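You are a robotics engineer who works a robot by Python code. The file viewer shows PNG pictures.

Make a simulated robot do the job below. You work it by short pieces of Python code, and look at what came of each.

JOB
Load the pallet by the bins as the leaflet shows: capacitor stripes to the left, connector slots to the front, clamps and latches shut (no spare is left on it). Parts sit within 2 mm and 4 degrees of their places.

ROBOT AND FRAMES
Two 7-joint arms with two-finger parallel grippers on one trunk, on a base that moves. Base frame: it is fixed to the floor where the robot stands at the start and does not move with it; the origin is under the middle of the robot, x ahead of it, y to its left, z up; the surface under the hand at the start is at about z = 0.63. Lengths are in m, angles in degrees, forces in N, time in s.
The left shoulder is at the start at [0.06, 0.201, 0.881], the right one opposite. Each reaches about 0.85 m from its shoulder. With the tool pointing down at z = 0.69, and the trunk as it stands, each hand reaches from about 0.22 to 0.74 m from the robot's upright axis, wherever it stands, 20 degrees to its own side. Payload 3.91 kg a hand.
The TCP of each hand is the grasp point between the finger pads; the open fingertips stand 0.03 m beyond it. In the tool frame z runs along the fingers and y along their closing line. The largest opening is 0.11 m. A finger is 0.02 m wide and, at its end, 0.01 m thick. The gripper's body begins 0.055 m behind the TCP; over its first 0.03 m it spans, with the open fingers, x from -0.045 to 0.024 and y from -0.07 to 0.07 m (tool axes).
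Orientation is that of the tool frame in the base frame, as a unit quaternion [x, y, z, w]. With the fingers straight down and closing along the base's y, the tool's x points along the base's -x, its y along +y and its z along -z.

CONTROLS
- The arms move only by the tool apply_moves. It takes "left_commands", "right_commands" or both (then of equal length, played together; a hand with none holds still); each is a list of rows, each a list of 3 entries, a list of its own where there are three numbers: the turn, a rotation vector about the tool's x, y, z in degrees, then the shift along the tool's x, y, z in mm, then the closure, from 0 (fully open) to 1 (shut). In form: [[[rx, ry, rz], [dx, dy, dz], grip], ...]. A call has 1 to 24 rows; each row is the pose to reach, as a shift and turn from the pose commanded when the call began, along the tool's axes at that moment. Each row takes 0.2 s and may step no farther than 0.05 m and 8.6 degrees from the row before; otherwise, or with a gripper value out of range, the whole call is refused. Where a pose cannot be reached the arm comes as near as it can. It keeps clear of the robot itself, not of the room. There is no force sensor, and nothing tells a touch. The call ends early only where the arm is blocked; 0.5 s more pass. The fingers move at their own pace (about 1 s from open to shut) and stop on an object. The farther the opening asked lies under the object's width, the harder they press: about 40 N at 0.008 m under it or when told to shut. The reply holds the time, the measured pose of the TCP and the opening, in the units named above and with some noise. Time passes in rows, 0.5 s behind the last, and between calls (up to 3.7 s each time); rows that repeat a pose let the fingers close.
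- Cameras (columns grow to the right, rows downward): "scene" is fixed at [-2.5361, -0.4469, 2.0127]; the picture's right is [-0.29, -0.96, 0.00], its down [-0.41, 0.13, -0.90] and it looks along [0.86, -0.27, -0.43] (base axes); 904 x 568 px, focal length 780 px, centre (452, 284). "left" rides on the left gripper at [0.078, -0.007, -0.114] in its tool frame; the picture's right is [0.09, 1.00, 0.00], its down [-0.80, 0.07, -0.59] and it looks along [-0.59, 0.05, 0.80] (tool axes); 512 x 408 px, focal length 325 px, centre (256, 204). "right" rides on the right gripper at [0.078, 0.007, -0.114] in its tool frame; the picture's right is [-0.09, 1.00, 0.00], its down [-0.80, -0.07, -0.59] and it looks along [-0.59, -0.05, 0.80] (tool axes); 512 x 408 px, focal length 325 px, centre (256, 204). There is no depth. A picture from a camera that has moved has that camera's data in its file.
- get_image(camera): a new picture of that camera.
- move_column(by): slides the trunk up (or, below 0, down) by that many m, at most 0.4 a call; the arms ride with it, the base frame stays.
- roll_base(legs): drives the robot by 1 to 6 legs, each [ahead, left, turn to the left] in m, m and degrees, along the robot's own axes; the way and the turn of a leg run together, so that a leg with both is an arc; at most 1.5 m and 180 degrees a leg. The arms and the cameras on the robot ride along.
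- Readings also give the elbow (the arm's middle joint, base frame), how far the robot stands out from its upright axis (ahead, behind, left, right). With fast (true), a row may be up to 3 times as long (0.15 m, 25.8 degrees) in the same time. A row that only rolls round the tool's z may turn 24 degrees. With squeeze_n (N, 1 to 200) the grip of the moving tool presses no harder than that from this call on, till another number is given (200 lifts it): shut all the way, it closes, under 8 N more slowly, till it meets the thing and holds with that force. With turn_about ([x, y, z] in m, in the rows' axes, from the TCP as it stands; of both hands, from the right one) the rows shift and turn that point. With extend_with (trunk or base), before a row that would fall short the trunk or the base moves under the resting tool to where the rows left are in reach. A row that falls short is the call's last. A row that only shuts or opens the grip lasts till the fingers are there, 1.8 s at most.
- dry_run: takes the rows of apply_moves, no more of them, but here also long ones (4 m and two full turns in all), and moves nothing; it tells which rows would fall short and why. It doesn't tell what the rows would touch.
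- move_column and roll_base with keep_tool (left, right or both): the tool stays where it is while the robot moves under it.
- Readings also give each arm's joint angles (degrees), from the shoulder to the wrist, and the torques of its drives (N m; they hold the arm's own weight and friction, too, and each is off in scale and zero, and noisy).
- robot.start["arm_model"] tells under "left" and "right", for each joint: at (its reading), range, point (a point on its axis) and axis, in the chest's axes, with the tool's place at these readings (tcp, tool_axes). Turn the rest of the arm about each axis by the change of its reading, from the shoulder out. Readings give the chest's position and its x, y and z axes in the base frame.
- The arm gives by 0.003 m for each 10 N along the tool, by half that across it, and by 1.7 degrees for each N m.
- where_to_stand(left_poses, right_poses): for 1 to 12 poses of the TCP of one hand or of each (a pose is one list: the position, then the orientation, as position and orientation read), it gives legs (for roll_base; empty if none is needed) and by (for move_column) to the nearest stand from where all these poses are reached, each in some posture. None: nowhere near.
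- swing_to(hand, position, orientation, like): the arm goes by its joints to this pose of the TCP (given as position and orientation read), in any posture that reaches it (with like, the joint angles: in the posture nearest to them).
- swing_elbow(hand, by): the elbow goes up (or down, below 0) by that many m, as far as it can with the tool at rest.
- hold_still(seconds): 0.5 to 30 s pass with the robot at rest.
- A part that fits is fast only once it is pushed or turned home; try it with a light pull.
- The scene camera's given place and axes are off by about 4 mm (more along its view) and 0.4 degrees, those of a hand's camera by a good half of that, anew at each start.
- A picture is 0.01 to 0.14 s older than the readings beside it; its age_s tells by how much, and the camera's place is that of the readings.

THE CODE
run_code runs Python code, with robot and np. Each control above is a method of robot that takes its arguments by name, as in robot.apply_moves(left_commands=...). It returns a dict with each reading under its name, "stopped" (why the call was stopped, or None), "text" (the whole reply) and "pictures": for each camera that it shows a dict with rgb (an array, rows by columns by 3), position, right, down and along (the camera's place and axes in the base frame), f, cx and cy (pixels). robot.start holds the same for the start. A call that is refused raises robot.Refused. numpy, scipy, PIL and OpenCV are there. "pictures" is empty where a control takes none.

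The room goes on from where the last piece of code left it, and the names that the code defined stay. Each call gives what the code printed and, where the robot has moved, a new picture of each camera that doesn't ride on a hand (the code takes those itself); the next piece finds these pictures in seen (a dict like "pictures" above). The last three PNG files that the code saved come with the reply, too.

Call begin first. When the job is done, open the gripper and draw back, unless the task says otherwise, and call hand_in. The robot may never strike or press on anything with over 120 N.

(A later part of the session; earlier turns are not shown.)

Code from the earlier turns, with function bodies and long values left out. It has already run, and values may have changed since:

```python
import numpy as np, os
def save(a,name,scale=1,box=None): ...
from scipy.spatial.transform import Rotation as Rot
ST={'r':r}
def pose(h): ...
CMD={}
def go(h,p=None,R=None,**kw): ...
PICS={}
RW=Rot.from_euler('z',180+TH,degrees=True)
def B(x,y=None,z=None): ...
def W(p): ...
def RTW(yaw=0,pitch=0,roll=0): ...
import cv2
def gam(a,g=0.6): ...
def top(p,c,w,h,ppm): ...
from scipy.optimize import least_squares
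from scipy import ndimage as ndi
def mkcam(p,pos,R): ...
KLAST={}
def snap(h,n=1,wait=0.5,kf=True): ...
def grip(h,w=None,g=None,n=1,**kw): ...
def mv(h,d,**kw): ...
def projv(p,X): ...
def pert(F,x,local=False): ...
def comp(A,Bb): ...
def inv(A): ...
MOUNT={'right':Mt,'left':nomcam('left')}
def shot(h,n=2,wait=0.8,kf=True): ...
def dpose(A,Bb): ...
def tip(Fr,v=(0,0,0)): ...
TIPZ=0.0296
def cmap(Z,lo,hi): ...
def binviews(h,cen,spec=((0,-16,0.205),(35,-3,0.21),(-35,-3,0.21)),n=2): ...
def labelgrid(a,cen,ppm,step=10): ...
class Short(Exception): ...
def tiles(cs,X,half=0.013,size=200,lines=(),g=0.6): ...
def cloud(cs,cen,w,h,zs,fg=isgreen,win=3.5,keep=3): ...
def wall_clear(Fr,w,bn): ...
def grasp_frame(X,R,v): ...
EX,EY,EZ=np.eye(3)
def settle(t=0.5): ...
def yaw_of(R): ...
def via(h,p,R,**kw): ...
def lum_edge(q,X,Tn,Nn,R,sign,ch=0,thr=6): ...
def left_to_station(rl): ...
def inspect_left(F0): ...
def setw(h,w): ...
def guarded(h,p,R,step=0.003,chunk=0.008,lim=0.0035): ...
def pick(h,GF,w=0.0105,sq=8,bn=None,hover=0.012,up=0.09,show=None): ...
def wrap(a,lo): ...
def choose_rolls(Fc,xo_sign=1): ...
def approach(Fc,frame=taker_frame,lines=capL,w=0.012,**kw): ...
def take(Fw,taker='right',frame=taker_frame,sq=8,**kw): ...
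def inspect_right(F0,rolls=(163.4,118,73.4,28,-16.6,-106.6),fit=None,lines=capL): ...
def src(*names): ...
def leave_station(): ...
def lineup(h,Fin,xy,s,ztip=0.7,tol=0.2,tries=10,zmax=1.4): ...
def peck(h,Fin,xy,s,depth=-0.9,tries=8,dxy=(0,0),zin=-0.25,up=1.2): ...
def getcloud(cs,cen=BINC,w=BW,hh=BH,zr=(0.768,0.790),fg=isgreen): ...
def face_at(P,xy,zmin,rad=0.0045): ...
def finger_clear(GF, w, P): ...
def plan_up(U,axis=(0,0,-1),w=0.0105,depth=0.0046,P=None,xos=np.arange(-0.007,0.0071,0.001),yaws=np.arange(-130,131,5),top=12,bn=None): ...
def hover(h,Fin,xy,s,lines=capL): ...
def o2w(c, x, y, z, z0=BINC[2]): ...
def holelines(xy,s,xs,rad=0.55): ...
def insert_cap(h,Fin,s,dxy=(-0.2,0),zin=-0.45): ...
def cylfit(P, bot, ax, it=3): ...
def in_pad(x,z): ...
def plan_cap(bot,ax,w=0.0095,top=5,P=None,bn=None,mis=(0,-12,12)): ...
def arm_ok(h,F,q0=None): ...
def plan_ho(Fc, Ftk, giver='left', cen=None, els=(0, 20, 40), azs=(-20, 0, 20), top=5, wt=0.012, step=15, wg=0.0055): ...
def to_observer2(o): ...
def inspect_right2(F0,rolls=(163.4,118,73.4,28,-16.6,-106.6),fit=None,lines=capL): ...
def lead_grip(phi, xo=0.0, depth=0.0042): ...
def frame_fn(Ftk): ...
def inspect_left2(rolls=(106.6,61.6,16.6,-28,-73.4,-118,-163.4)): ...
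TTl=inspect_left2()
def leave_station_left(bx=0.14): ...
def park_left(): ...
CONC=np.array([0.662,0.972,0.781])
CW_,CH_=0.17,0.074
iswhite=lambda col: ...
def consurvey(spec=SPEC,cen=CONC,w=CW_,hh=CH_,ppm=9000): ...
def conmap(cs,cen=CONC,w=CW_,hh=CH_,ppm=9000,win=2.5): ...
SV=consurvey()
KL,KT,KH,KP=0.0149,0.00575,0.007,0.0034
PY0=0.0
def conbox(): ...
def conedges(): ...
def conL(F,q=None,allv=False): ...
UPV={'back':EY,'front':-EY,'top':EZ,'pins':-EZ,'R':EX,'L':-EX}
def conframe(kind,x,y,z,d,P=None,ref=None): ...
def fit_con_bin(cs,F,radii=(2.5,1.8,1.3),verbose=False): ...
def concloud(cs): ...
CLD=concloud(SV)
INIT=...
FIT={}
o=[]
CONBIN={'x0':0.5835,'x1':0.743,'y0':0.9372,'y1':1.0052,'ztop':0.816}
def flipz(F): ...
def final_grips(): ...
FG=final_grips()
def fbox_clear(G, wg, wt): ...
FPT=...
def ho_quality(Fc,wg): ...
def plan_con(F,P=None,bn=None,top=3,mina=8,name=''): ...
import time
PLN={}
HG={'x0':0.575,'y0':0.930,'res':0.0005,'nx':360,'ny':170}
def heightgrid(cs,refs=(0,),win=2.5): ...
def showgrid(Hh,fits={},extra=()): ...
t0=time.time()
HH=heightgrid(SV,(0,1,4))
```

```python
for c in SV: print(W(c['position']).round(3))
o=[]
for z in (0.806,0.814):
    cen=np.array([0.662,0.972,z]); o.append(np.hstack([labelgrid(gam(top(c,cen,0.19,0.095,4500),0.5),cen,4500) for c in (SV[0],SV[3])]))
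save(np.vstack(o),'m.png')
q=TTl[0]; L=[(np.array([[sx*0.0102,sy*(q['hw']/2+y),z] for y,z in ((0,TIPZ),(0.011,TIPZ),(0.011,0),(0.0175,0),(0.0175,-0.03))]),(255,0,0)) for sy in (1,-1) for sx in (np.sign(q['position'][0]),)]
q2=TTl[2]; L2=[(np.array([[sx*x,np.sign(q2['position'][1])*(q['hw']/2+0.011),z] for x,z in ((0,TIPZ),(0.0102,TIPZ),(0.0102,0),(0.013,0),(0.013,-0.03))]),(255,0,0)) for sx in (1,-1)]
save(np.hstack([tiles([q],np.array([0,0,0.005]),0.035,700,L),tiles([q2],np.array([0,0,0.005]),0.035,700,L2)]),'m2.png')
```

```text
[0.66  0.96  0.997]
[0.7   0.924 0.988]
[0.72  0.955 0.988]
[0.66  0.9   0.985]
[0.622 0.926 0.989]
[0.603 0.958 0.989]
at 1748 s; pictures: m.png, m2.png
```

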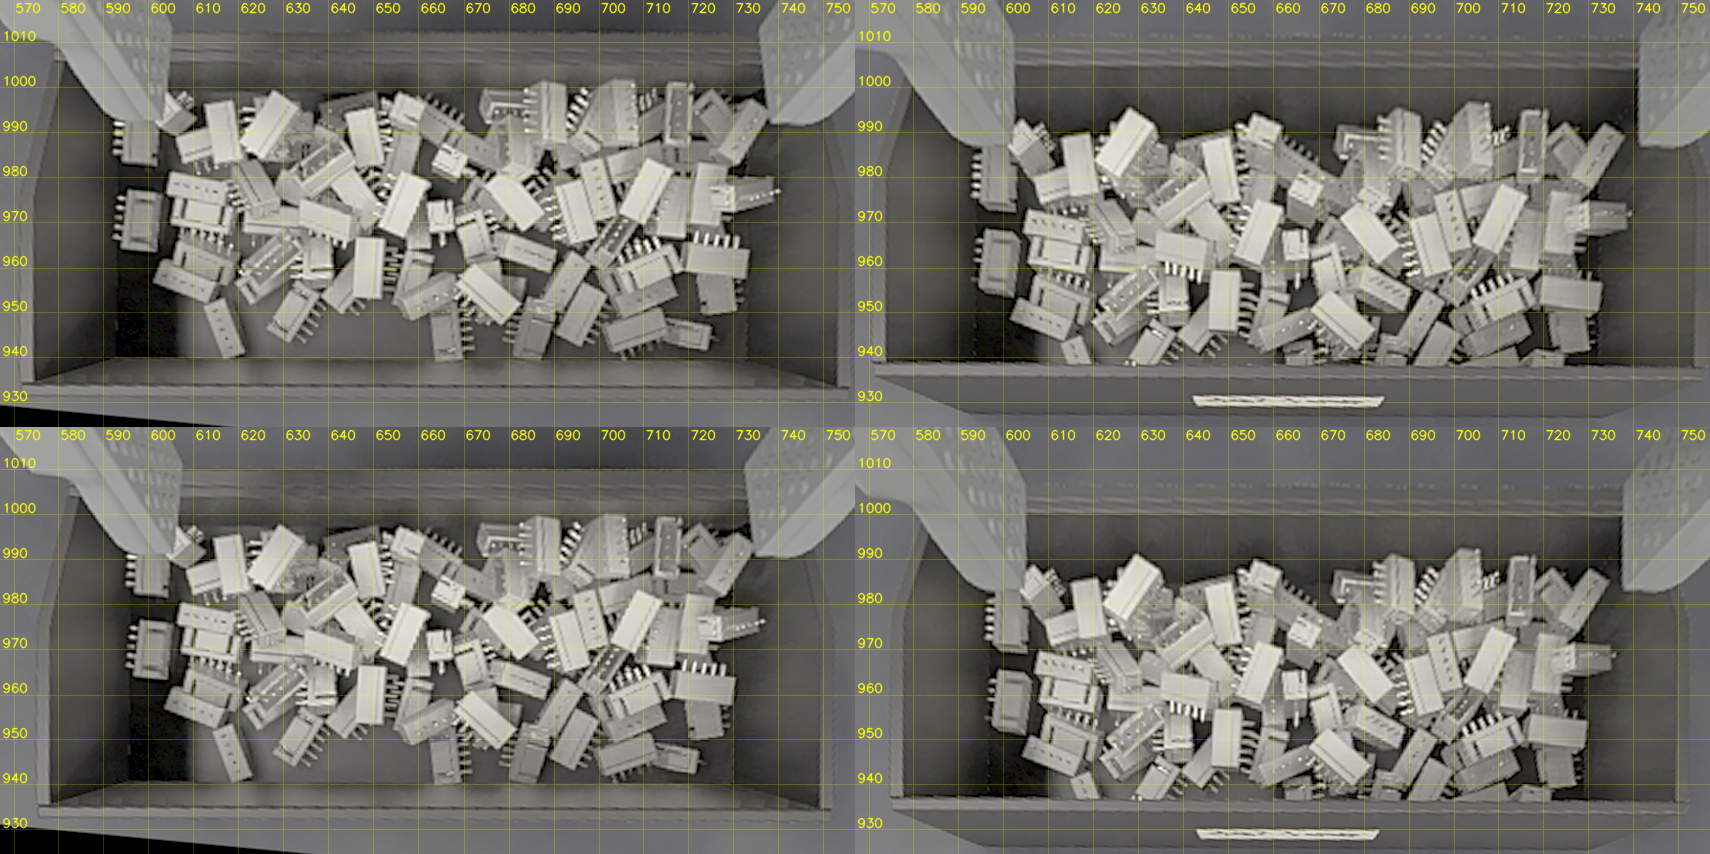

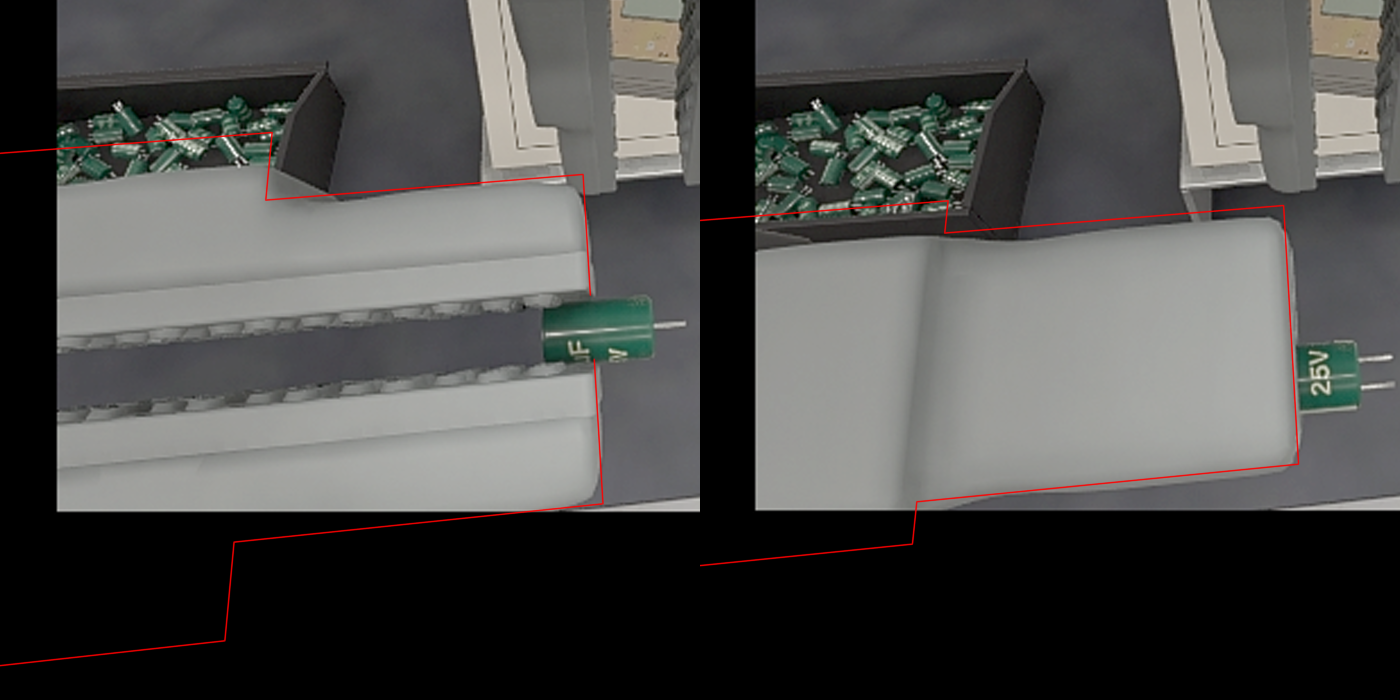

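```python
CONBIN={'x0':0.5815,'x1':0.7445,'y0':0.9360,'y1':1.0073,'ztop':0.819,'zback':0.806}
_prof=[(0.0296,0.0085,0.0085),(0.028,0.0105,0.0099),(0.018,0.011,0.010),(0.012,0.011,0.010),(0.006,0.011,0.0102),(0.003,0.013,0.0107),(0.0,0.0148,0.0112),(-0.005,0.015,0.0115),(-0.01,0.015,0.012),(-0.02,0.016,0.012),(-0.035,0.0175,0.013)]
_FP=np.array([(sx*hx,s*(1e-6+t*th),z) for z,th,hx in _prof for sx in(1,-1) for s in(1,-1) for t in(0,1)])
_wall_old=wall_clear
def wall_clear(Fr,w,bn):
    if 'zback' not in bn: return _wall_old(Fr,w,bn)
    P=_FP.copy(); P[:,1]+=np.sign(P[:,1])*w/2; Q=W(Fr[0]+Fr[1].apply(P)); return wall_pts(Q,bn)
def wall_pts(Q,bn):
    up=np.maximum(Q[...,2]-bn['ztop'],0); ub=np.maximum(Q[...,2]-bn['zback'],0)
    f=lambda d,u:np.where(u>0,np.hypot(np.maximum(d,0),u),d)
    return np.minimum(np.minimum(f(Q[...,0]-bn['x0'],up),f(bn['x1']-Q[...,0],up)),np.minimum(f(Q[...,1]-bn['y0'],up),f(bn['y1']-Q[...,1],ub))).min(-1)
def gridpts(Hh):
    iy,ix=np.mgrid[0:HG['ny']:2,0:HG['nx']:2]; P=np.stack([HG['x0']+(ix+.5)*HG['res'],HG['y0']+(iy+.5)*HG['res'],Hh[iy,ix]],-1).reshape(-1,3)
    return P[(P[:,1]>CONBIN['y0']+0.003)&(P[:,1]<CONBIN['y1']-0.002)&(P[:,0]>CONBIN['x0'])&(P[:,0]<CONBIN['x1'])]
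def plan_con(F,P=None,bn=None,top=2,mina=8,name='',minclear=-0.0004,walls=True,maxmis=0.42,tls=(-24,-16,-8,0,8,16,24),gap=0.004):
    P=GP if P is None else P; bn=bn or CONBIN; lo,hi=conbox(); cen=F[0]+F[1].apply((lo+hi)/2); cw=W(cen)
    P=P[(np.linalg.norm(P[:,:2]-cw[:2],axis=1)<0.036)&(P[:,2]>cw[2]-0.008)]; L=F[1].inv().apply(B(P)-F[0])
    own=((L>lo-0.0017)&(L<hi+0.0017)).all(1)|((np.abs(L[:,0])<0.006)&(np.abs(L[:,1])<0.002)&(L[:,2]<0)&(L[:,2]>-0.0045)); PB=B(P[~own]); res=[]
    BX,DP=[a.ravel() for a in np.meshgrid(np.arange(-0.014,0.0141,0.001),np.arange(0.002,0.0066,0.0005))]
    for cax,wd in ((1,KT),(0,KL)):
        y0=F[1].apply(np.eye(3)[cax])
        if abs(y0[2])>0.62: continue
        o=[a for a in range(3) if a!=cax]; g=np.stack(np.meshgrid(*[np.arange(lo[a]+0.00025,hi[a],0.0005) for a in o]),-1).reshape(-1,2); FP=np.zeros((len(g),3)); FP[:,o]=g; FP=F[0]+F[1].apply(FP)
        for lean in sorted({0.0,round(y0[2]*0.4,2),round(y0[2]*0.7,2),round(y0[2],2)}) if abs(y0[2])>0.08 else (0.0,):
          for dyaw in (0,-10,10):
            yh=Rot.from_rotvec([0,0,np.radians(dyaw)]).apply([y0[0],y0[1],0]); yh/=np.linalg.norm(yh); y1=yh*np.sqrt(1-lean**2)+[0,0,lean]; mis=np.linalg.norm(np.cross(y1,y0))
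            if mis>maxmis: continue
            cr=np.array([[x,y,z] for x in(lo[0],hi[0]) for y in(lo[1],hi[1]) for z in(lo[2],hi[2])]); w=np.ptp(F[1].apply(cr)@y1)+gap
            for sg in (1,-1):
              y=y1*sg; z0=np.array([0,0,-1.]); z0-=y*(y@z0); z0/=np.linalg.norm(z0)
              for tl in tls:
                z=Rot.from_rotvec(y*np.radians(tl)).apply(z0); R=Rot.from_matrix(np.array([np.cross(y,z),y,z]).T); yaw=yaw_of(R)
                if not -85<yaw<100: continue
                ft=R.inv().apply(FP-cen); pl=R.inv().apply(PB-cen); BZ=TIPZ-DP-ft[:,2].min()
                ar=in_pad(BX[:,None]+ft[:,0],BZ[:,None]+ft[:,2]).sum(1)*0.25; ok=ar>=mina
                if walls:
                    Pf=_FP.copy(); Pf[:,1]+=np.sign(Pf[:,1])*w/2; Mw=(RW.inv()*R).as_matrix(); wc=wall_pts(cw+(Pf[None]-np.stack([BX,0*BX,BZ],1)[:,None])@Mw.T,bn)
                else: wc=np.full(len(BX),0.01)
                ok&=wc>0.001
                if not ok.any(): continue
                bx,bz=BX[ok],BZ[ok]; pl=pl[(np.abs(pl[:,1])<w/2+0.014)]; r_=0.0012
                if len(pl)>5:
                    qx=np.abs(pl[:,0]+bx[:,None])-0.010+r_; qy=np.broadcast_to(np.maximum(w/2-np.abs(pl[:,1]),np.abs(pl[:,1])-w/2-0.0107)+r_,qx.shape); qz=pl[:,2]+bz[:,None]-TIPZ+r_
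                    dd=np.sqrt(np.maximum(qx,0)**2+np.maximum(qy,0)**2+np.maximum(qz,0)**2)+np.minimum(np.maximum(np.maximum(qx,qy),qz),0)-r_; fc=np.partition(dd,2,axis=1)[:,2]
                else: fc=np.full(len(bx),0.01)
                for j in np.nonzero(fc>minclear)[0]:
                    a_,w_,d_=ar[ok][j],wc[ok][j],DP[ok][j]
                    res.append([min(fc[j],0.0012)*1e3*3+min(a_,22)*0.3+min(w_,0.003)*1e3-mis*8-abs(tl)*0.02,'xy'[cax],yaw,tl,bx[j]*1e3,d_*1e3,a_,fc[j]*1e3,w_*1e3,(R,(bx[j],0,bz[j])),w,None,np.degrees(np.arcsin(mis)),wd])
    res.sort(key=lambda r:-r[0]); hs=[]
    for r in res[:500]:
        r[9]=grasp_frame(cen,*r[9]); r[11]=ho_quality(aligned(comp(inv(r[9]),F),r[1]),r[13])
        if r[11]: hs.append(r)
    hs.sort(key=lambda r:-r[0]-r[11][0]*0.1)
    fm=lambda r:'%s score %.1f close %s yaw %.0f tilt %d bx %.0f depth %.1f area %.0f clear %.1f wall %.1f mis %.0f'%(name,*r[:9],r[12])
    if res: print(' any ',fm(res[0]))
    for r in hs[:top]: print(' H/O ',fm(r),'| taker depth %.1f cover %.1f gap %.1f'%tuple(np.array(r[11][1:4])*1e3))
    return res[:500],hs
def aligned(Fc,cax):
    # the pose the part takes once the pads have squared it up
    lo,hi=conbox(); c=(lo+hi)/2; a=Fc[1].apply(EX if cax=='x' else EY); t=EY*np.sign(a[1]); v=np.cross(a,t); n=np.linalg.norm(v)
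    R=(Rot.from_rotvec(v/n*np.arcsin(n)) if n>1e-6 else Rot.identity())*Fc[1]; p=(Fc[0]+Fc[1].apply(c))*[1,0,1]; return p-R.apply(c),R
GP=gridpts(HH); t0=time.time(); PLN={}
for k,F in FIT.items(): PLN[k]=plan_con(F,name=k)
print(time.time()-t0)
```

```text
any  c2 score 3.0 close x yaw -31 tilt 0 bx 8 depth 2.0 area 8 clear 0.1 wall 1.7 mis 10
 any  c5 score 1.4 close x yaw -30 tilt 8 bx -7 depth 3.0 area 10 clear -0.4 wall 11.7 mis 23
 any  t1 score 8.2 close y yaw -46 tilt 24 bx -9 depth 6.0 area 23 clear 1.0 wall 1.4 mis 17
 any  t2 score 5.1 close x yaw 37 tilt 8 bx -8 depth 3.0 area 10 clear -0.3 wall 5.3 mis 1
11.61859941482544
at 1748 s; pictures: none, as the robot has not moved
```

```python
INIT2={'c8':('back',610.7,994,782,(0.99,0.14)),'c9':('back',699.5,974,782,(-0.95,-0.3)),'p4':('pins',705.3,979.7,783,(0.97,0.25)),'c10':('back',646.3,992.8,784,(0.97,0.22)),'p5':('pins',601.5,956.8,777,(0.38,0.92)),
'p6':('pins',604,980,777,(0.17,0.98)),'f2':('front',628.3,948.7,776,(0.83,-0.55)),'c11':('back',701,948.3,776,(0.87,-0.5)),'p7':('pins',696.7,957,777,(0.87,-0.5)),'f3':('front',590.5,971.7,776,(-1,0.06)),'c12':('back',622.5,995.8,794,(-0.82,0.57)),'p8':('pins',741,994,790,(0.85,-0.52))}
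o=[]
for k,v in INIT2.items():
    F=conframe(*v,P=CLD); F,st=fit_con_bin(SV,F); FIT[k]=F; mid=F[0]+F[1].apply([0,0,KH/2]); print(k,(W(mid)*1e3).round(1),'up in part',F[1].inv().apply([0,0,1]).round(2),st)
    o.append(np.hstack([tiles([q],mid,0.012,200,conL(F,q),g=0.9) for q in (SV[0],SV[1],SV[4])]))
save(np.vstack([np.hstack(o[i:i+3]) for i in range(0,12,3)]),'m.png')
for k,F in FIT.items(): PLN[k]=plan_con(F,name=k,minclear=-0.0012,top=1)
```

```text
c8 [611.2 994.  779.1] up in part [-0.01  1.   -0.02] (183, 0.08, -0.03)
c9 [699.3 974.  778.9] up in part [ 0.02  1.   -0.01] (192, 0.09, -0.1)
p4 [704.8 979.6 779.3] up in part [-0.    0.01 -1.  ] (180, 0.07, -0.03)
c10 [646.4 993.8 779.7] up in part [-0.52  0.85 -0.01] (191, 0.1, -0.01)
p5 [599.8 956.2 773.7] up in part [-0.04  0.02 -1.  ] (132, 0.1, -0.22)
p6 [603.3 980.3 773.7] up in part [-0.03 -0.01 -1.  ] (160, 0.1, -0.1)
f2 [627.8 948.8 773.2] up in part [ 0.08 -1.   -0.01] (188, 0.13, -0.05)
c11 [701.8 948.  773. ] up in part [0.04 1.   0.04] (187, 0.08, 0.13)
p7 [697.3 956.3 773.4] up in part [ 0.02  0.14 -0.99] (177, 0.1, 0.23)
f3 [586.7 972.  770.9] up in part [ 0.22 -0.87 -0.43] (148, 0.22, 1.3)
c12 [624.4 994.  790.7] up in part [ 0.02  1.   -0.03] (192, 0.08, -0.02)
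p8 [738.8 993.  785.2] up in part [ 0.03  0.04 -1.  ] (162, 0.08, 0.18)
 any  c1 score 3.0 close x yaw 67 tilt 8 bx -6 depth 2.0 area 12 clear -1.0 wall 8.2 mis 4
 any  c2 score 3.0 close x yaw -31 tilt 0 bx 8 depth 2.0 area 8 clear 0.1 wall 1.7 mis 10
 any  c3 score 1.0 close x yaw 71 tilt 24 bx -9 depth 4.0 area 9 clear -0.9 wall 7.3 mis 11
 any  c5 score 1.4 close x yaw -30 tilt 8 bx -7 depth 3.0 area 10 clear -0.4 wall 11.7 mis 23
 any  t1 score 8.2 close y yaw -46 tilt 24 bx -9 depth 6.0 area 23 clear 1.0 wall 1.4 mis 17
 any  t2 score 5.4 close x yaw 27 tilt 16 bx -7 depth 4.5 area 22 clear -0.6 wall 2.5 mis 10
at 1748 s; pictures: m.png
```

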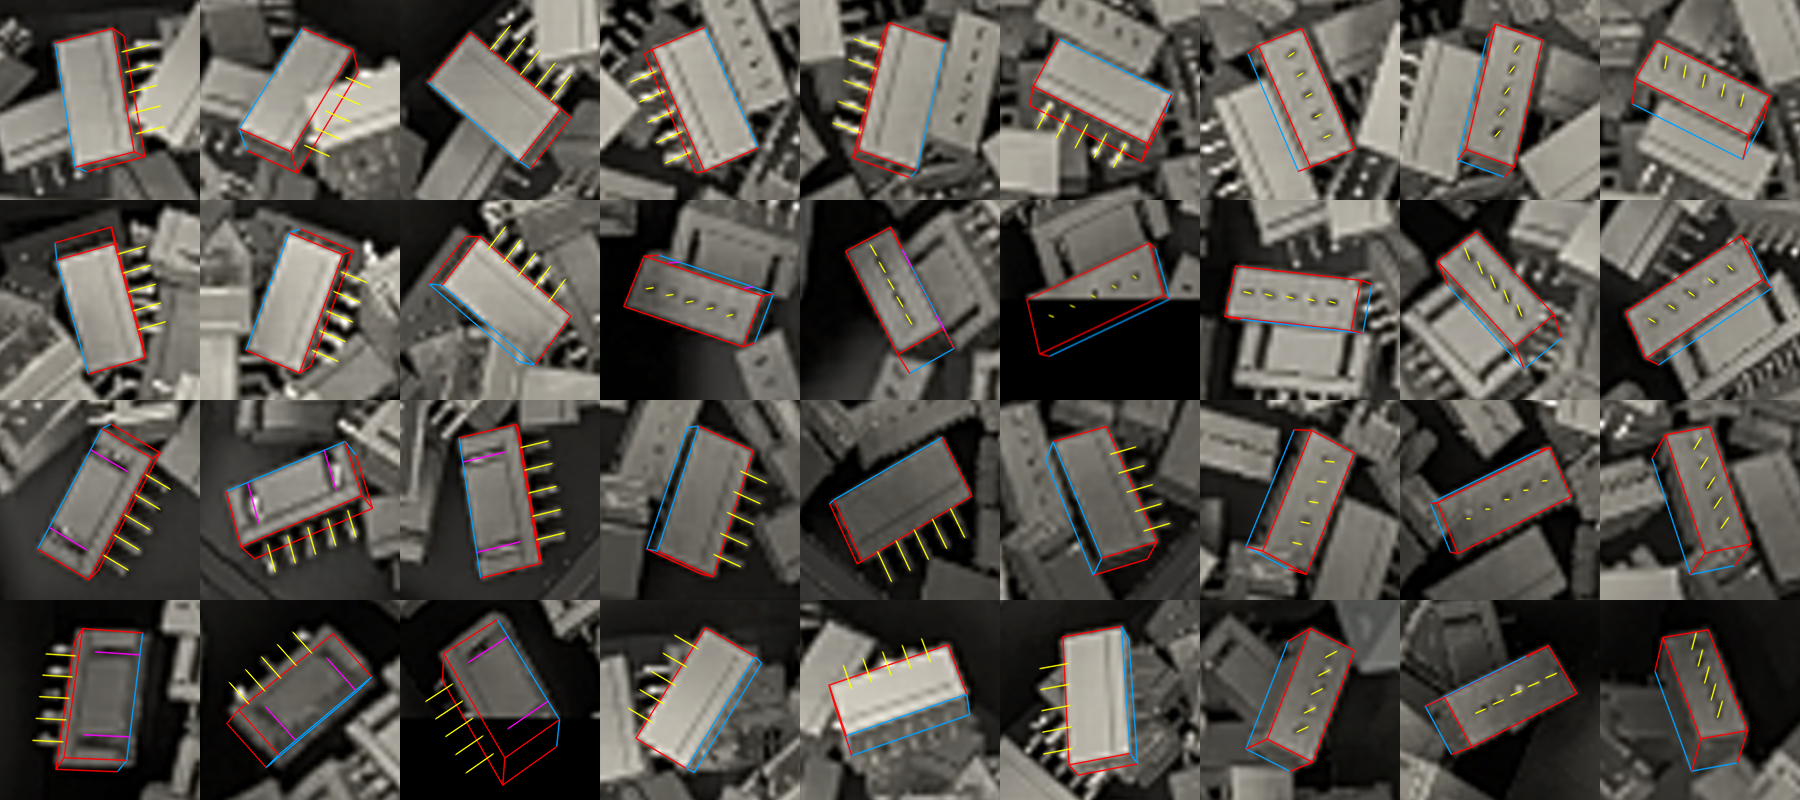

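```python
def remove_from_grid(Hh,F):
    lo,hi=conbox(); iy,ix=np.mgrid[0:HG['ny'],0:HG['nx']]; P=np.stack([HG['x0']+(ix+.5)*HG['res'],HG['y0']+(iy+.5)*HG['res'],Hh],-1).reshape(-1,3)
    L=F[1].inv().apply(B(P)-F[0]); own=((L>lo-0.0017)&(L<hi+0.0017)).all(1)|((np.abs(L[:,0])<0.006)&(np.abs(L[:,1])<0.002)&(L[:,2]<0)&(L[:,2]>-0.0045))
    cz=(F[0]+F[1].apply((lo+hi)/2))[2]; H2=Hh.copy().ravel(); H2[own]=np.minimum(H2[own],cz-0.003); return H2.reshape(Hh.shape)
import io,contextlib
Hs=HH.copy(); left=[k for k in FIT if k in('c1','c2','c3','c4','c5','c6','t1','t2','e1','e2','p2','p3','c9','p4','c10','c12','c8','f1')]
for step in range(7):
    P=gridpts(Hs); sc={}
    for k in left:
        with contextlib.redirect_stdout(io.StringIO()): r,h=plan_con(FIT[k],P,minclear=-0.0008)
        if r: sc[k]=(r[0],h[0] if h else None)
    print(step,{k:(round(v[0][0],1),v[0][1],None if v[1] is None else round(v[1][0],1)) for k,v in sc.items()})
    if not sc: break
    k=max(sc,key=lambda k:max(sc[k][0][0],(sc[k][1][0]+3) if sc[k][1] else 0)); print('  take',k); left.remove(k); Hs=remove_from_grid(Hs,FIT[k])
```

```text
0 {'c1': (np.float64(3.0), 'x', None), 'c2': (np.float64(3.0), 'x', None), 'c5': (np.float64(1.4), 'x', None), 't1': (np.float64(8.2), 'y', None), 't2': (np.float64(5.4), 'x', None)}
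  take t1
1 {'c1': (np.float64(3.0), 'x', None), 'c2': (np.float64(3.0), 'x', None), 'c5': (np.float64(1.4), 'x', None), 't2': (np.float64(5.6), 'x', None)}
  take t2
2 {'c1': (np.float64(3.0), 'x', None), 'c2': (np.float64(3.0), 'x', None), 'c5': (np.float64(1.4), 'x', None)}
  take c2
3 {'c1': (np.float64(3.0), 'x', None), 'c5': (np.float64(1.4), 'x', None)}
  take c1
4 {'c5': (np.float64(1.9), 'x', None), 'e1': (np.float64(7.9), 'y', None)}
  take e1
5 {'c5': (np.float64(1.9), 'x', None), 'e2': (np.float64(4.6), 'y', None)}
  take e2
6 {'c5': (np.float64(1.9), 'x', None), 'c6': (np.float64(2.3), 'x', None)}
  take c6
at 1748 s; pictures: none, as the robot has not moved
```

```python
def footprint(GF,w,z=TIPZ): return [GF[0]+GF[1].apply(np.array([[x,s*y,z] for x,y in((-.01,w/2),(.01,w/2),(.01,w/2+.0107),(-.01,w/2+.0107),(-.01,w/2))])) for s in (1,-1)]
PLN['t1']=plan_con(FIT['t1'],name='t1')
for r in PLN['t1'][0][:8]: print('score %.1f close %s yaw %.0f tilt %d bx %.0f depth %.1f area %.0f clear %.1f wall %.1f'%tuple(r[:9]),'w %.1f mis %.0f'%(r[10]*1e3,r[12]),W(r[9][1].apply(EZ)).round(2))
r=PLN['t1'][0][0]; save(showgrid(HH,FIT,footprint(r[9],r[10])),'m2.png')
mv('right',(0,0,0.04))
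MATC=np.array([0.48,0.925,0.767])
cs=binviews('right',MATC,((0,-10,0.26),(40,0,0.26),(-40,0,0.26)),n=3)
save(np.hstack([labelgrid(gam(top(c,MATC,0.22,0.18,2500),0.6),MATC,2500,20) for c in cs]),'m.png')
```

```text
any  t1 score 8.2 close y yaw -46 tilt 24 bx -9 depth 6.0 area 23 clear 1.0 wall 1.4 mis 17
score 8.2 close y yaw -46 tilt 24 bx -9 depth 6.0 area 23 clear 1.0 wall 1.4 w 12.0 mis 17 [-0.42 -0.13 -0.9 ]
score 7.8 close y yaw -46 tilt 24 bx -9 depth 5.5 area 18 clear 1.3 wall 1.4 w 12.0 mis 17 [-0.42 -0.13 -0.9 ]
score 7.3 close y yaw -46 tilt 24 bx -9 depth 6.5 area 27 clear 0.7 wall 1.3 w 12.0 mis 17 [-0.42 -0.13 -0.9 ]
score 7.0 close y yaw -46 tilt 24 bx -8 depth 5.5 area 22 clear 0.4 wall 2.1 w 12.0 mis 17 [-0.42 -0.13 -0.9 ]
score 6.6 close y yaw -46 tilt 24 bx -8 depth 6.0 area 28 clear 0.3 wall 2.0 w 12.0 mis 17 [-0.42 -0.13 -0.9 ]
score 6.6 close y yaw -46 tilt 24 bx -9 depth 5.0 area 14 clear 1.4 wall 1.5 w 12.0 mis 17 [-0.42 -0.13 -0.9 ]
score 6.3 close y yaw -46 tilt 24 bx -8 depth 5.0 area 18 clear 0.5 wall 2.1 w 12.0 mis 17 [-0.42 -0.13 -0.9 ]
score 6.1 close y yaw -46 tilt 24 bx -8 depth 6.5 area 32 clear 0.1 wall 1.9 w 12.0 mis 17 [-0.42 -0.13 -0.9 ]
Traceback (most recent call last):
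  File "code71", line 6, in binviews
    R=RTW(yaw,pit); tp=look(h,B(cen),dist,R,19); go(h,tp,R,verbose=False,g=0); out.append(shot(h,n))
                                                                                          ~~~~^^^^^
  File "code45", line 3, in shot
    def shot(h,n=2,wait=0.8,kf=True): return cam(snap(h,n,wait,kf))
                                                 ~~~~^^^^^^^^^^^^^
  File "code26", line 29, in snap
    kupd(h,*p['tcp'])
    ~~~~^^^^^^^^^^^^^
  File "code26", line 16, in kupd
    P=F@KP[h]@F.T+np.diag([0.08e-3**2]*3+[np.radians(.015)**2]*3)
        ~~^^^
TypeError: 'float' object is not subscriptable
at 1752 s; pictures: scene, m2.png
```

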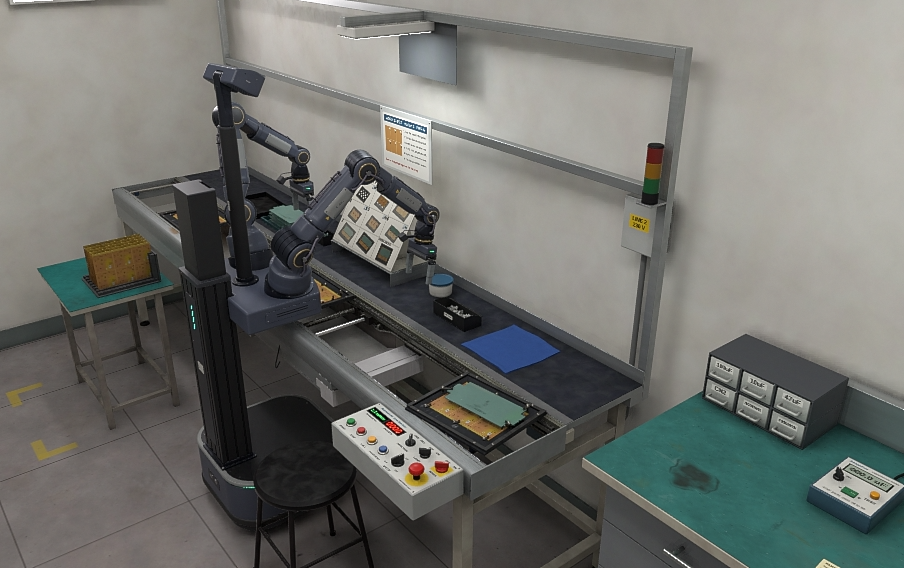

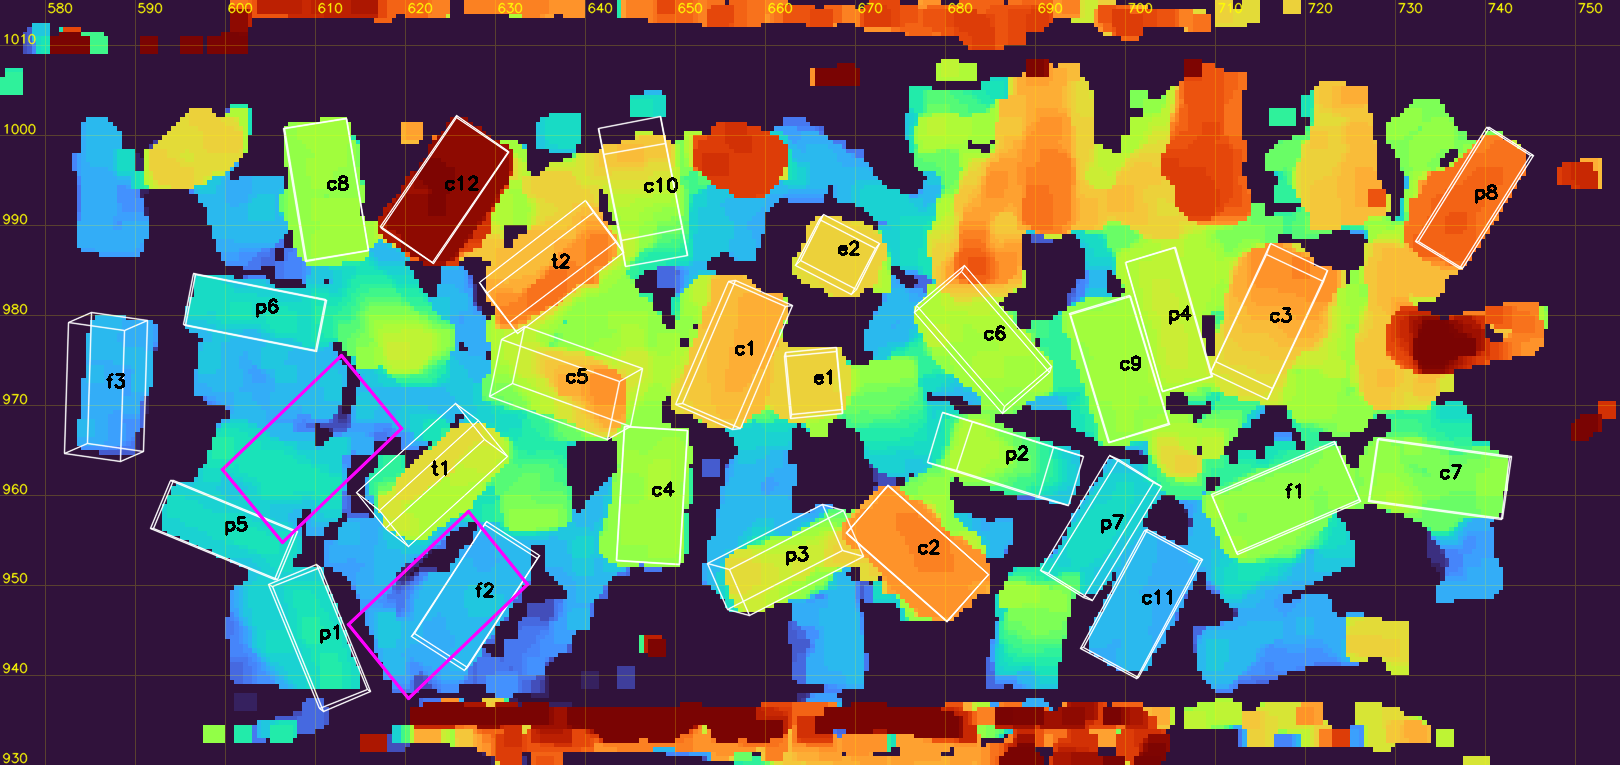

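```python
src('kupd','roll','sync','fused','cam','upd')
import types
def allnames(co):
    s=set(co.co_names)
    for c in co.co_consts:
        if isinstance(c,types.CodeType): s|=allnames(c)
    return s
mine={'KL','KT','KH','KP','PY0','UPV','FIT','HH','HG','GP','FG','FPT','OUT','PL','PLN','CAND','CLD','SV','HL','X','L','F','R','S','a','b','c','o','r','q','k','m','Q','U','fr','kw','hd','P','left','step','sc','h','v','t_','res','mid','cen','Hs','INIT','SPEC','TV','HO','F0','F1','Ft','Fg','pts','z','e','ok','dp','xo','aligned','hover','peck','lineup','footprint','flipz','st','t0','time','io','L2','q2','at','bx','bz','fl'}
for n,f in list(globals().items()):
    if isinstance(f,types.FunctionType) and f.__code__.co_filename.startswith('code') and int(f.__code__.co_filename[4:])<106:
        x=allnames(f.__code__)&mine
        if x: print(n,f.__code__.co_filename,x)
```

```text
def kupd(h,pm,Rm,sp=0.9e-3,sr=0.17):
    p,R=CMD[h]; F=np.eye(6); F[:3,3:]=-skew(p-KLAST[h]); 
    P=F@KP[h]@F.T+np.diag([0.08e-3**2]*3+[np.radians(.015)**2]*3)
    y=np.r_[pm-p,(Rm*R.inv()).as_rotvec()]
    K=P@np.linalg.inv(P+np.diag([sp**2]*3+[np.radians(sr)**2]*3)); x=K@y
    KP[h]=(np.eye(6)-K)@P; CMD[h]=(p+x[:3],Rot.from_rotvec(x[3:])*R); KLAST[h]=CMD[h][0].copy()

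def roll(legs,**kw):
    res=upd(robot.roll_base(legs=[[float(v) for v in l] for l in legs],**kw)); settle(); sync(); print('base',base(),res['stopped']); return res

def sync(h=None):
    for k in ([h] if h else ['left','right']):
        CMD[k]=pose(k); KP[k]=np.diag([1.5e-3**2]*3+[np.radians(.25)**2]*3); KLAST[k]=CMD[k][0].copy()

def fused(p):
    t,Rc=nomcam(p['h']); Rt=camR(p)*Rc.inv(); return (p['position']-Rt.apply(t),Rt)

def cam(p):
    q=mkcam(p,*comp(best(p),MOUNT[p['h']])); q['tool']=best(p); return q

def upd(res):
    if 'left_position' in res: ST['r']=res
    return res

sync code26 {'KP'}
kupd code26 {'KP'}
at 1752 s; pictures: none, as the robot has not moved
```

```python
KPIN=0.0034
KP={h:np.diag([0.6e-3**2]*3+[np.radians(.12)**2]*3) for h in ('left','right')}
def conL(F,q=None,allv=False):
    O,R=F; L=[]; v=None if q is None else R.inv().apply(q['position']-O)
    for p,r,n1,n2 in conedges():
        if v is None or allv or (v-p)@n1>0 or (v-p)@n2>0: L.append((O+R.apply([p,r]),(0,160,255) if p[2]>0 and r[2]>0 else (255,0,0)))
    for x in (-5,-2.5,0,2.5,5): L.append((O+R.apply([[x*1e-3,0,0],[x*1e-3,0,-KPIN]]),(255,255,0)))
    if v is None or v[1]<0:
        for x in (-0.0048,0.0048): L.append((O+R.apply([[x,-KT/2+PY0,0.0018],[x,-KT/2+PY0,KH]]),(255,0,255)))
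    return L
cs=binviews('right',MATC,((0,-10,0.26),(40,0,0.26),(-40,0,0.26)),n=3)
save(np.hstack([labelgrid(gam(top(c,MATC,0.22,0.18,2500),0.6),MATC,2500,20) for c in cs]),'m.png')
```

```text
at 1759 s; pictures: scene, m.png
```

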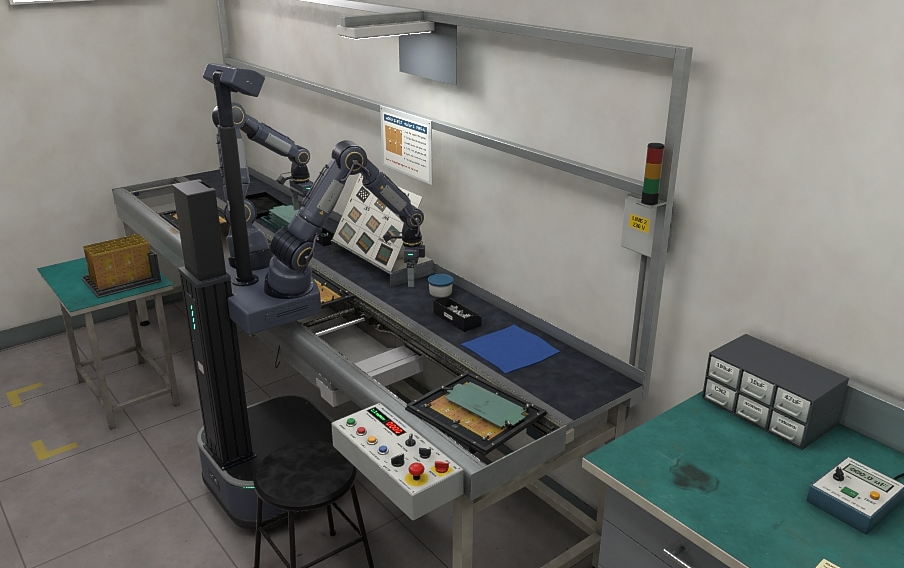

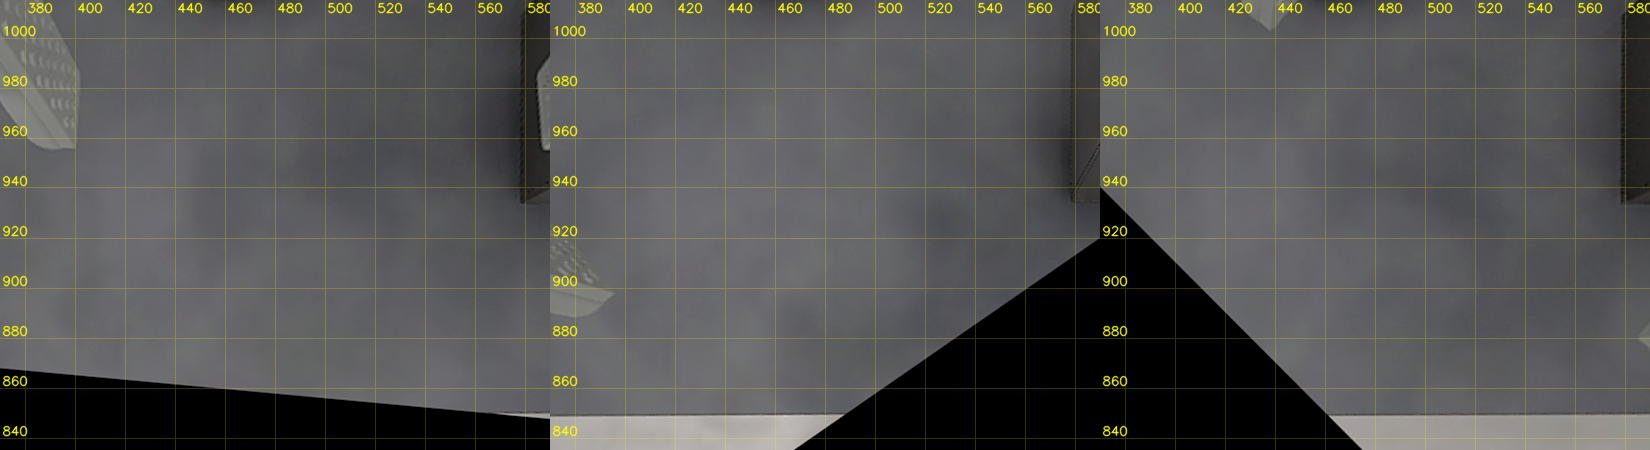

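```python
def own_hidden(c,X):
    o=c['tool'][1].inv().apply(c['position']-c['tool'][0]); L=c['tool'][1].inv().apply(np.atleast_2d(X)-c['tool'][0]); w=c['w']; hid=np.zeros(len(L),bool)
    bxs=[((-.046,-.075,-.105),(.026,.075,-.054))]
    for s in (1,-1):
        for y1,z0,z1,x in ((0.012,0.004,TIPZ+0.0007,.0112),(0.0185,-.056,0.004,.0135)): bxs.append(((-x,min(s*(w/2-0.001),s*(w/2+y1)),z0),(x,max(s*(w/2-0.001),s*(w/2+y1)),z1)))
    D=L-o
    for lo,hi in np.array(bxs):
        t1=(lo-o)/D;t2=(hi-o)/D; tn=np.minimum(t1,t2).max(1); tf=np.maximum(t1,t2).min(1); hid|=(tn<tf)&(tn<1)&(tf>0)
    return hid
def regcam(c,fits,radii=(3.5,2.2,1.4),sp=0.8,verbose=True):
    T0=c['tool']; x0=np.zeros(6); q=c; h=c['h']
    S_=[]
    for F in fits:
        v=F[1].inv().apply(c['position']-F[0])
        for p,r,n1,n2 in conedges():
            c1,c2=[(v-p)@n/np.linalg.norm(v-p) for n in (n1,n2)]
            if max(c1,c2)<0.6: continue
            t=(r-p)/np.linalg.norm(r-p); nn=(n2 if c1>c2 else n1)
            if F[1].apply(n1 if c1>c2 else n2)[2]<0.6: continue
            for s in np.arange(0.001,np.linalg.norm(r-p)-0.0008,0.0012): S_.append((F[0]+F[1].apply(p+t*s),F[1].apply(t),F[1].apply(nn)))
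    hid=own_hidden(c,np.array([s[0] for s in S_])); S_=[s for s,k in zip(S_,hid) if not k]
    mk=lambda x:(T0[0]+x[:3]*1e-3,Rot.from_rotvec(x[3:],degrees=True)*T0[1])
    for R_ in radii:
        obs=[(X,*e) for X,t,n in S_ for e in [lum_edge(q,X,t,n,R_,-1,1,7)] if e]
        if len(obs)<8: print('regcam: few edges',len(obs)); return c
        X=np.array([o[0] for o in obs]);UV=np.array([o[1] for o in obs]);N=np.array([o[2] for o in obs])
        f_=lambda x:np.r_[((UV-projv(mkcam(c,*comp(mk(x),MOUNT[h])),X))*N).sum(1)/0.35,x[:3]/sp,x[3:]/0.1]
        loss=lambda z:(lambda m,t:np.array([np.where(m,np.log(t),z),np.where(m,1/t,1),np.where(m,-1/t**2,0)]))(np.arange(len(z))<len(X),1+z)
        sol=least_squares(f_,x0,loss=loss); x0=sol.x; q=mkcam(c,*comp(mk(x0),MOUNT[h])); q['tool']=mk(x0)
    if verbose: print('regcam n',len(X),'res',np.median(np.abs(sol.fun[:len(X)])*0.35).round(2),'shift',W(x0[:3]).round(2))
    return q
def adopt(h,q,a=0.8):
    CMD[h]=(CMD[h][0]+a*(tip(q['tool'])-tip(CMD[h])),CMD[h][1]); KLAST[h]=CMD[h][0].copy()
def con_hover(h,GF,w,F,fits,hov=0.010,bn=CONBIN,high=0.88):
    ok,mg,el,q=arm_ok(h,GF); wc=wall_clear(GF,w,bn) if bn else 1; print('reach',ok,round(mg),q.round(),'wall',round(wc*1e3,1))
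    if not ok or wc<0.0008: raise Short()
    a=GF[1].apply([0,0,-1]); mv(h,(0,0,max(0,high-CMD[h][0][2])+0.001)); setw(h,w); via(h,GF[0]+a*0.075,GF[1]); snap(h)
    go(h,GF[0]+a*0.048,GF[1],step=0.012); c=regcam(shot(h,2,0.6),fits); adopt(h,c); c0=c
    guarded(h,GF[0]+a*hov,GF[1],0.005); c=regcam(shot(h,2,0.6,kf=False),fits); adopt(h,c,0.6); PICS['pre']=c
    cen=F[0]+F[1].apply([0,0,KH/2]); fl=[(l,(0,255,255)) for l in footprint(GF,w)]
    save(np.hstack([tiles([q],cen,0.022,600,conL(F,q)+fl,g=0.9) for q in (c0,c)]),'m.png')
def con_grab(h,GF,wd,F,up=0.075):
    a=GF[1].apply([0,0,-1]); guarded(h,GF[0],GF[1],0.002,0.005); settle(); print('at depth err',dpose(pose(h),CMD[h]).round(1),ST['r'][h+'_joint torques']); PICS['down']=shot(h,1,0.0+0.5,kf=False)
    if wd<0.0062: grip(h,wd-0.0018,squeeze_n=9)
    else: grip(h,g=1,squeeze_n=8)
    settle(0.8); PICS['gripped']=shot(h,1,0.5,kf=False)
    go(h,GF[0]+np.array([0,0,0.004])+a*0.006,GF[1],step=0.002); PICS['up']=shot(h,1,0.5,kf=False)
    go(h,GF[0]+np.array([0,0,0.004])+a*up,GF[1],step=0.012); c=shot(h,2,0.5); print('lifted width',c['w']); PICS['lifted']=c
    Fc=comp(inv(GF),F); o=[]
    for k in ('down','gripped','up','lifted'):
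        Fw=comp(PICS[k]['tool'],Fc); o.append(tiles([PICS[k]],Fw[0]+Fw[1].apply([0,0,KH/2]),0.018,420,conL(Fw,PICS[k]) if k in('down','lifted') else (),g=0.9))
    save(np.hstack(o),'m.png'); return Fc
r=PLN['t1'][0][0]; GF,w=r[9],r[10]; K='t1'
con_hover('right',GF,w,FIT[K],[FIT[k] for k in FIT if k!='f3'])
```

```text
reach True 40 [ 28.  60. -12.  55.  11.  75.  11.] wall 1.4
right width 0.012 None
regcam n 250 res 0.12 shift [ 0.02 -0.43 -0.46]
regcam n 137 res 0.16 shift [0.15 1.07 0.57]
at 1769 s; pictures: scene, m.png
```

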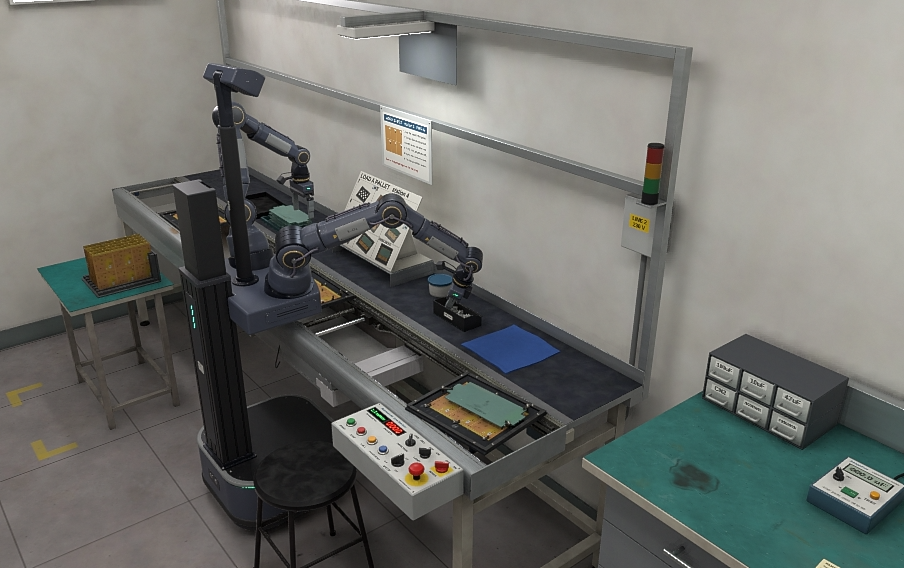

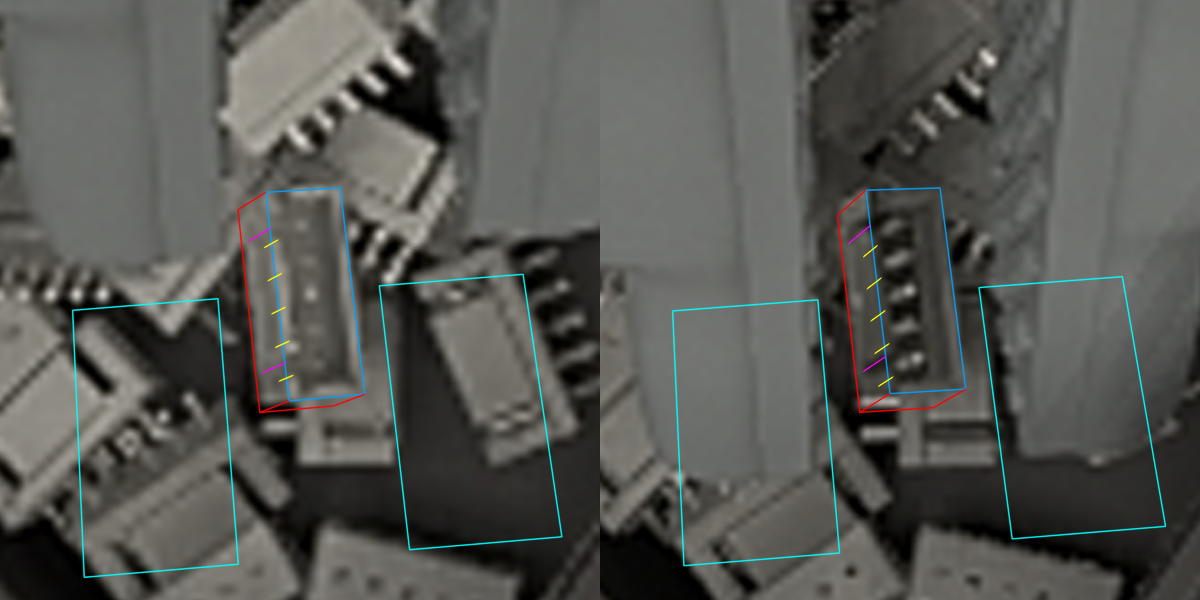

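```python
Fc=con_grab('right',GF,KT,FIT[K]); print(Fc[0],Fc[1].as_matrix().round(2))
```

```text
at depth err [-0.5  0.3 -2.1 -0.1 -0.2  0.2] [-8.41, -21.74, -0.43, -7.01, 0.21, 0.53, -0.09]
right width 0.0053 None
lifted width 0.0053
[-0.01   0.001  0.032] [[ 0.95 -0.12  0.29]
 [-0.03 -0.96 -0.28]
 [ 0.31  0.26 -0.92]]
at 1779 s; pictures: scene, m.png
```

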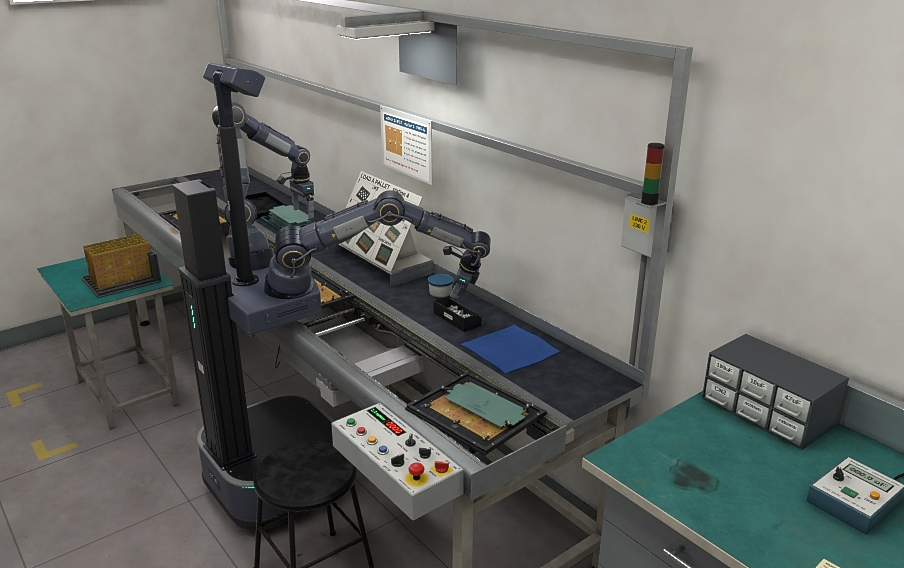

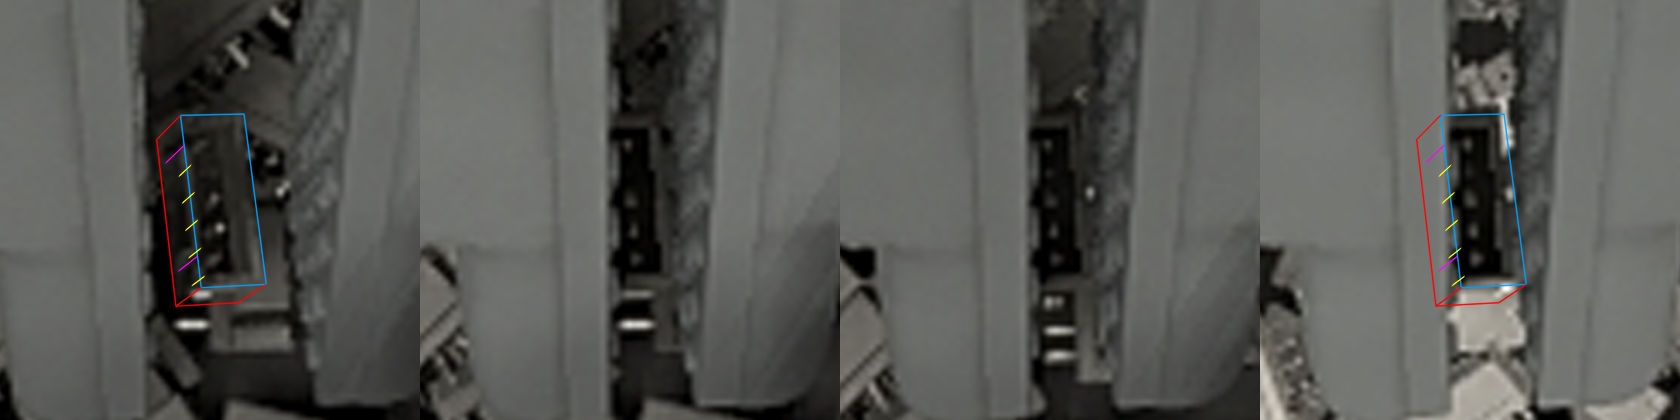

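```python
ZMAT=0.767
def con_pts():
    lo,hi=conbox(); return np.array([[x,y,z] for x in(lo[0],hi[0]) for y in(lo[1],hi[1]) for z in(lo[2],hi[2])]+[[x,0,-KPIN] for x in(-.005,.005)])
def put_on_mat(h,Fc,R,xy,wd,gap=0.0006,wopen=None):
    Pt=R.apply(Fc[0]+Fc[1].apply(con_pts())); Pf=_FP[:16].copy(); Pf[:,1]+=np.sign(Pf[:,1])*(wd+0.006)/2; Pf=R.apply(Pf)
    print('finger above part bottom',round((Pf[:,2].min()-Pt[:,2].min())*1e3,1)); low=min(Pt[:,2].min(),Pf[:,2].min()-0.0003)
    c=R.apply(Fc[0]+Fc[1].apply([0,0,KH/2])); p=B(xy[0],xy[1],ZMAT+gap)-[c[0],c[1],low]
    mv(h,(0,0,max(0,0.88-CMD[h][0][2])+0.001),step=0.02); via(h,np.r_[p[:2],0.88],R,step=0.02,astep=5); snap(h); go(h,p+[0,0,0.03],R,step=0.015); snap(h); go(h,p+[0,0,0.008],R,step=0.006); snap(h)
    t0=ST['r'][h+'_joint torques']; guarded(h,p,R,0.002,0.004); settle(); print('torques',t0,ST['r'][h+'_joint torques']); PICS['a']=shot(h,1,0,kf=False)
    grip(h,wopen or wd+0.005); settle(0.7); PICS['b']=shot(h,1,0,kf=False)
    if wd<0.0062: grip(h,0.022,squeeze_n=200); settle()
    PICS['c']=shot(h,1,0,kf=False)
    go(h,p+[0,0,0.012],R,step=0.003); go(h,p+[0,0,0.05],R,step=0.015); setw(h,0.06); PICS['d']=shot(h,2,0.5)
    save(np.hstack([tiles([PICS[k]],B(xy[0],xy[1],ZMAT+0.004),0.022,400,g=0.9) for k in 'abcd']),'m.png')
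def level_R(Fc,yaw,upv):
    # tool orientation that has the part's direction upv straight up, at about this yaw
    R=RTW(yaw,0); u=R.apply(Fc[1].apply(upv)); v=np.cross(u,[0,0,1]); n=np.linalg.norm(v); return Rot.from_rotvec(v/n*np.arctan2(n,u[2]))*R if n>1e-6 else R
Fc=aligned(Fc,'y'); R=level_R(Fc,0,EZ); print(W(R.apply(EZ)))
SPOTS=[(0.52,0.89),(0.47,0.89),(0.42,0.89),(0.52,0.945),(0.47,0.945),(0.42,0.945)]
put_on_mat('right',Fc,R,SPOTS[0],KT,gap=0.0008)
```

```text
[-0.     -0.3034 -0.9529]
finger above part bottom 6.3
torques [-8.07, -17.35, -0.5, -4.96, -0.07, 0.38, -0.1] [-8.04, -17.56, -0.5, -4.8, -0.07, 0.41, -0.1]
right width 0.0107 None
right width 0.0223 None
right width 0.0604 None
at 1795 s; pictures: scene, m.png
```

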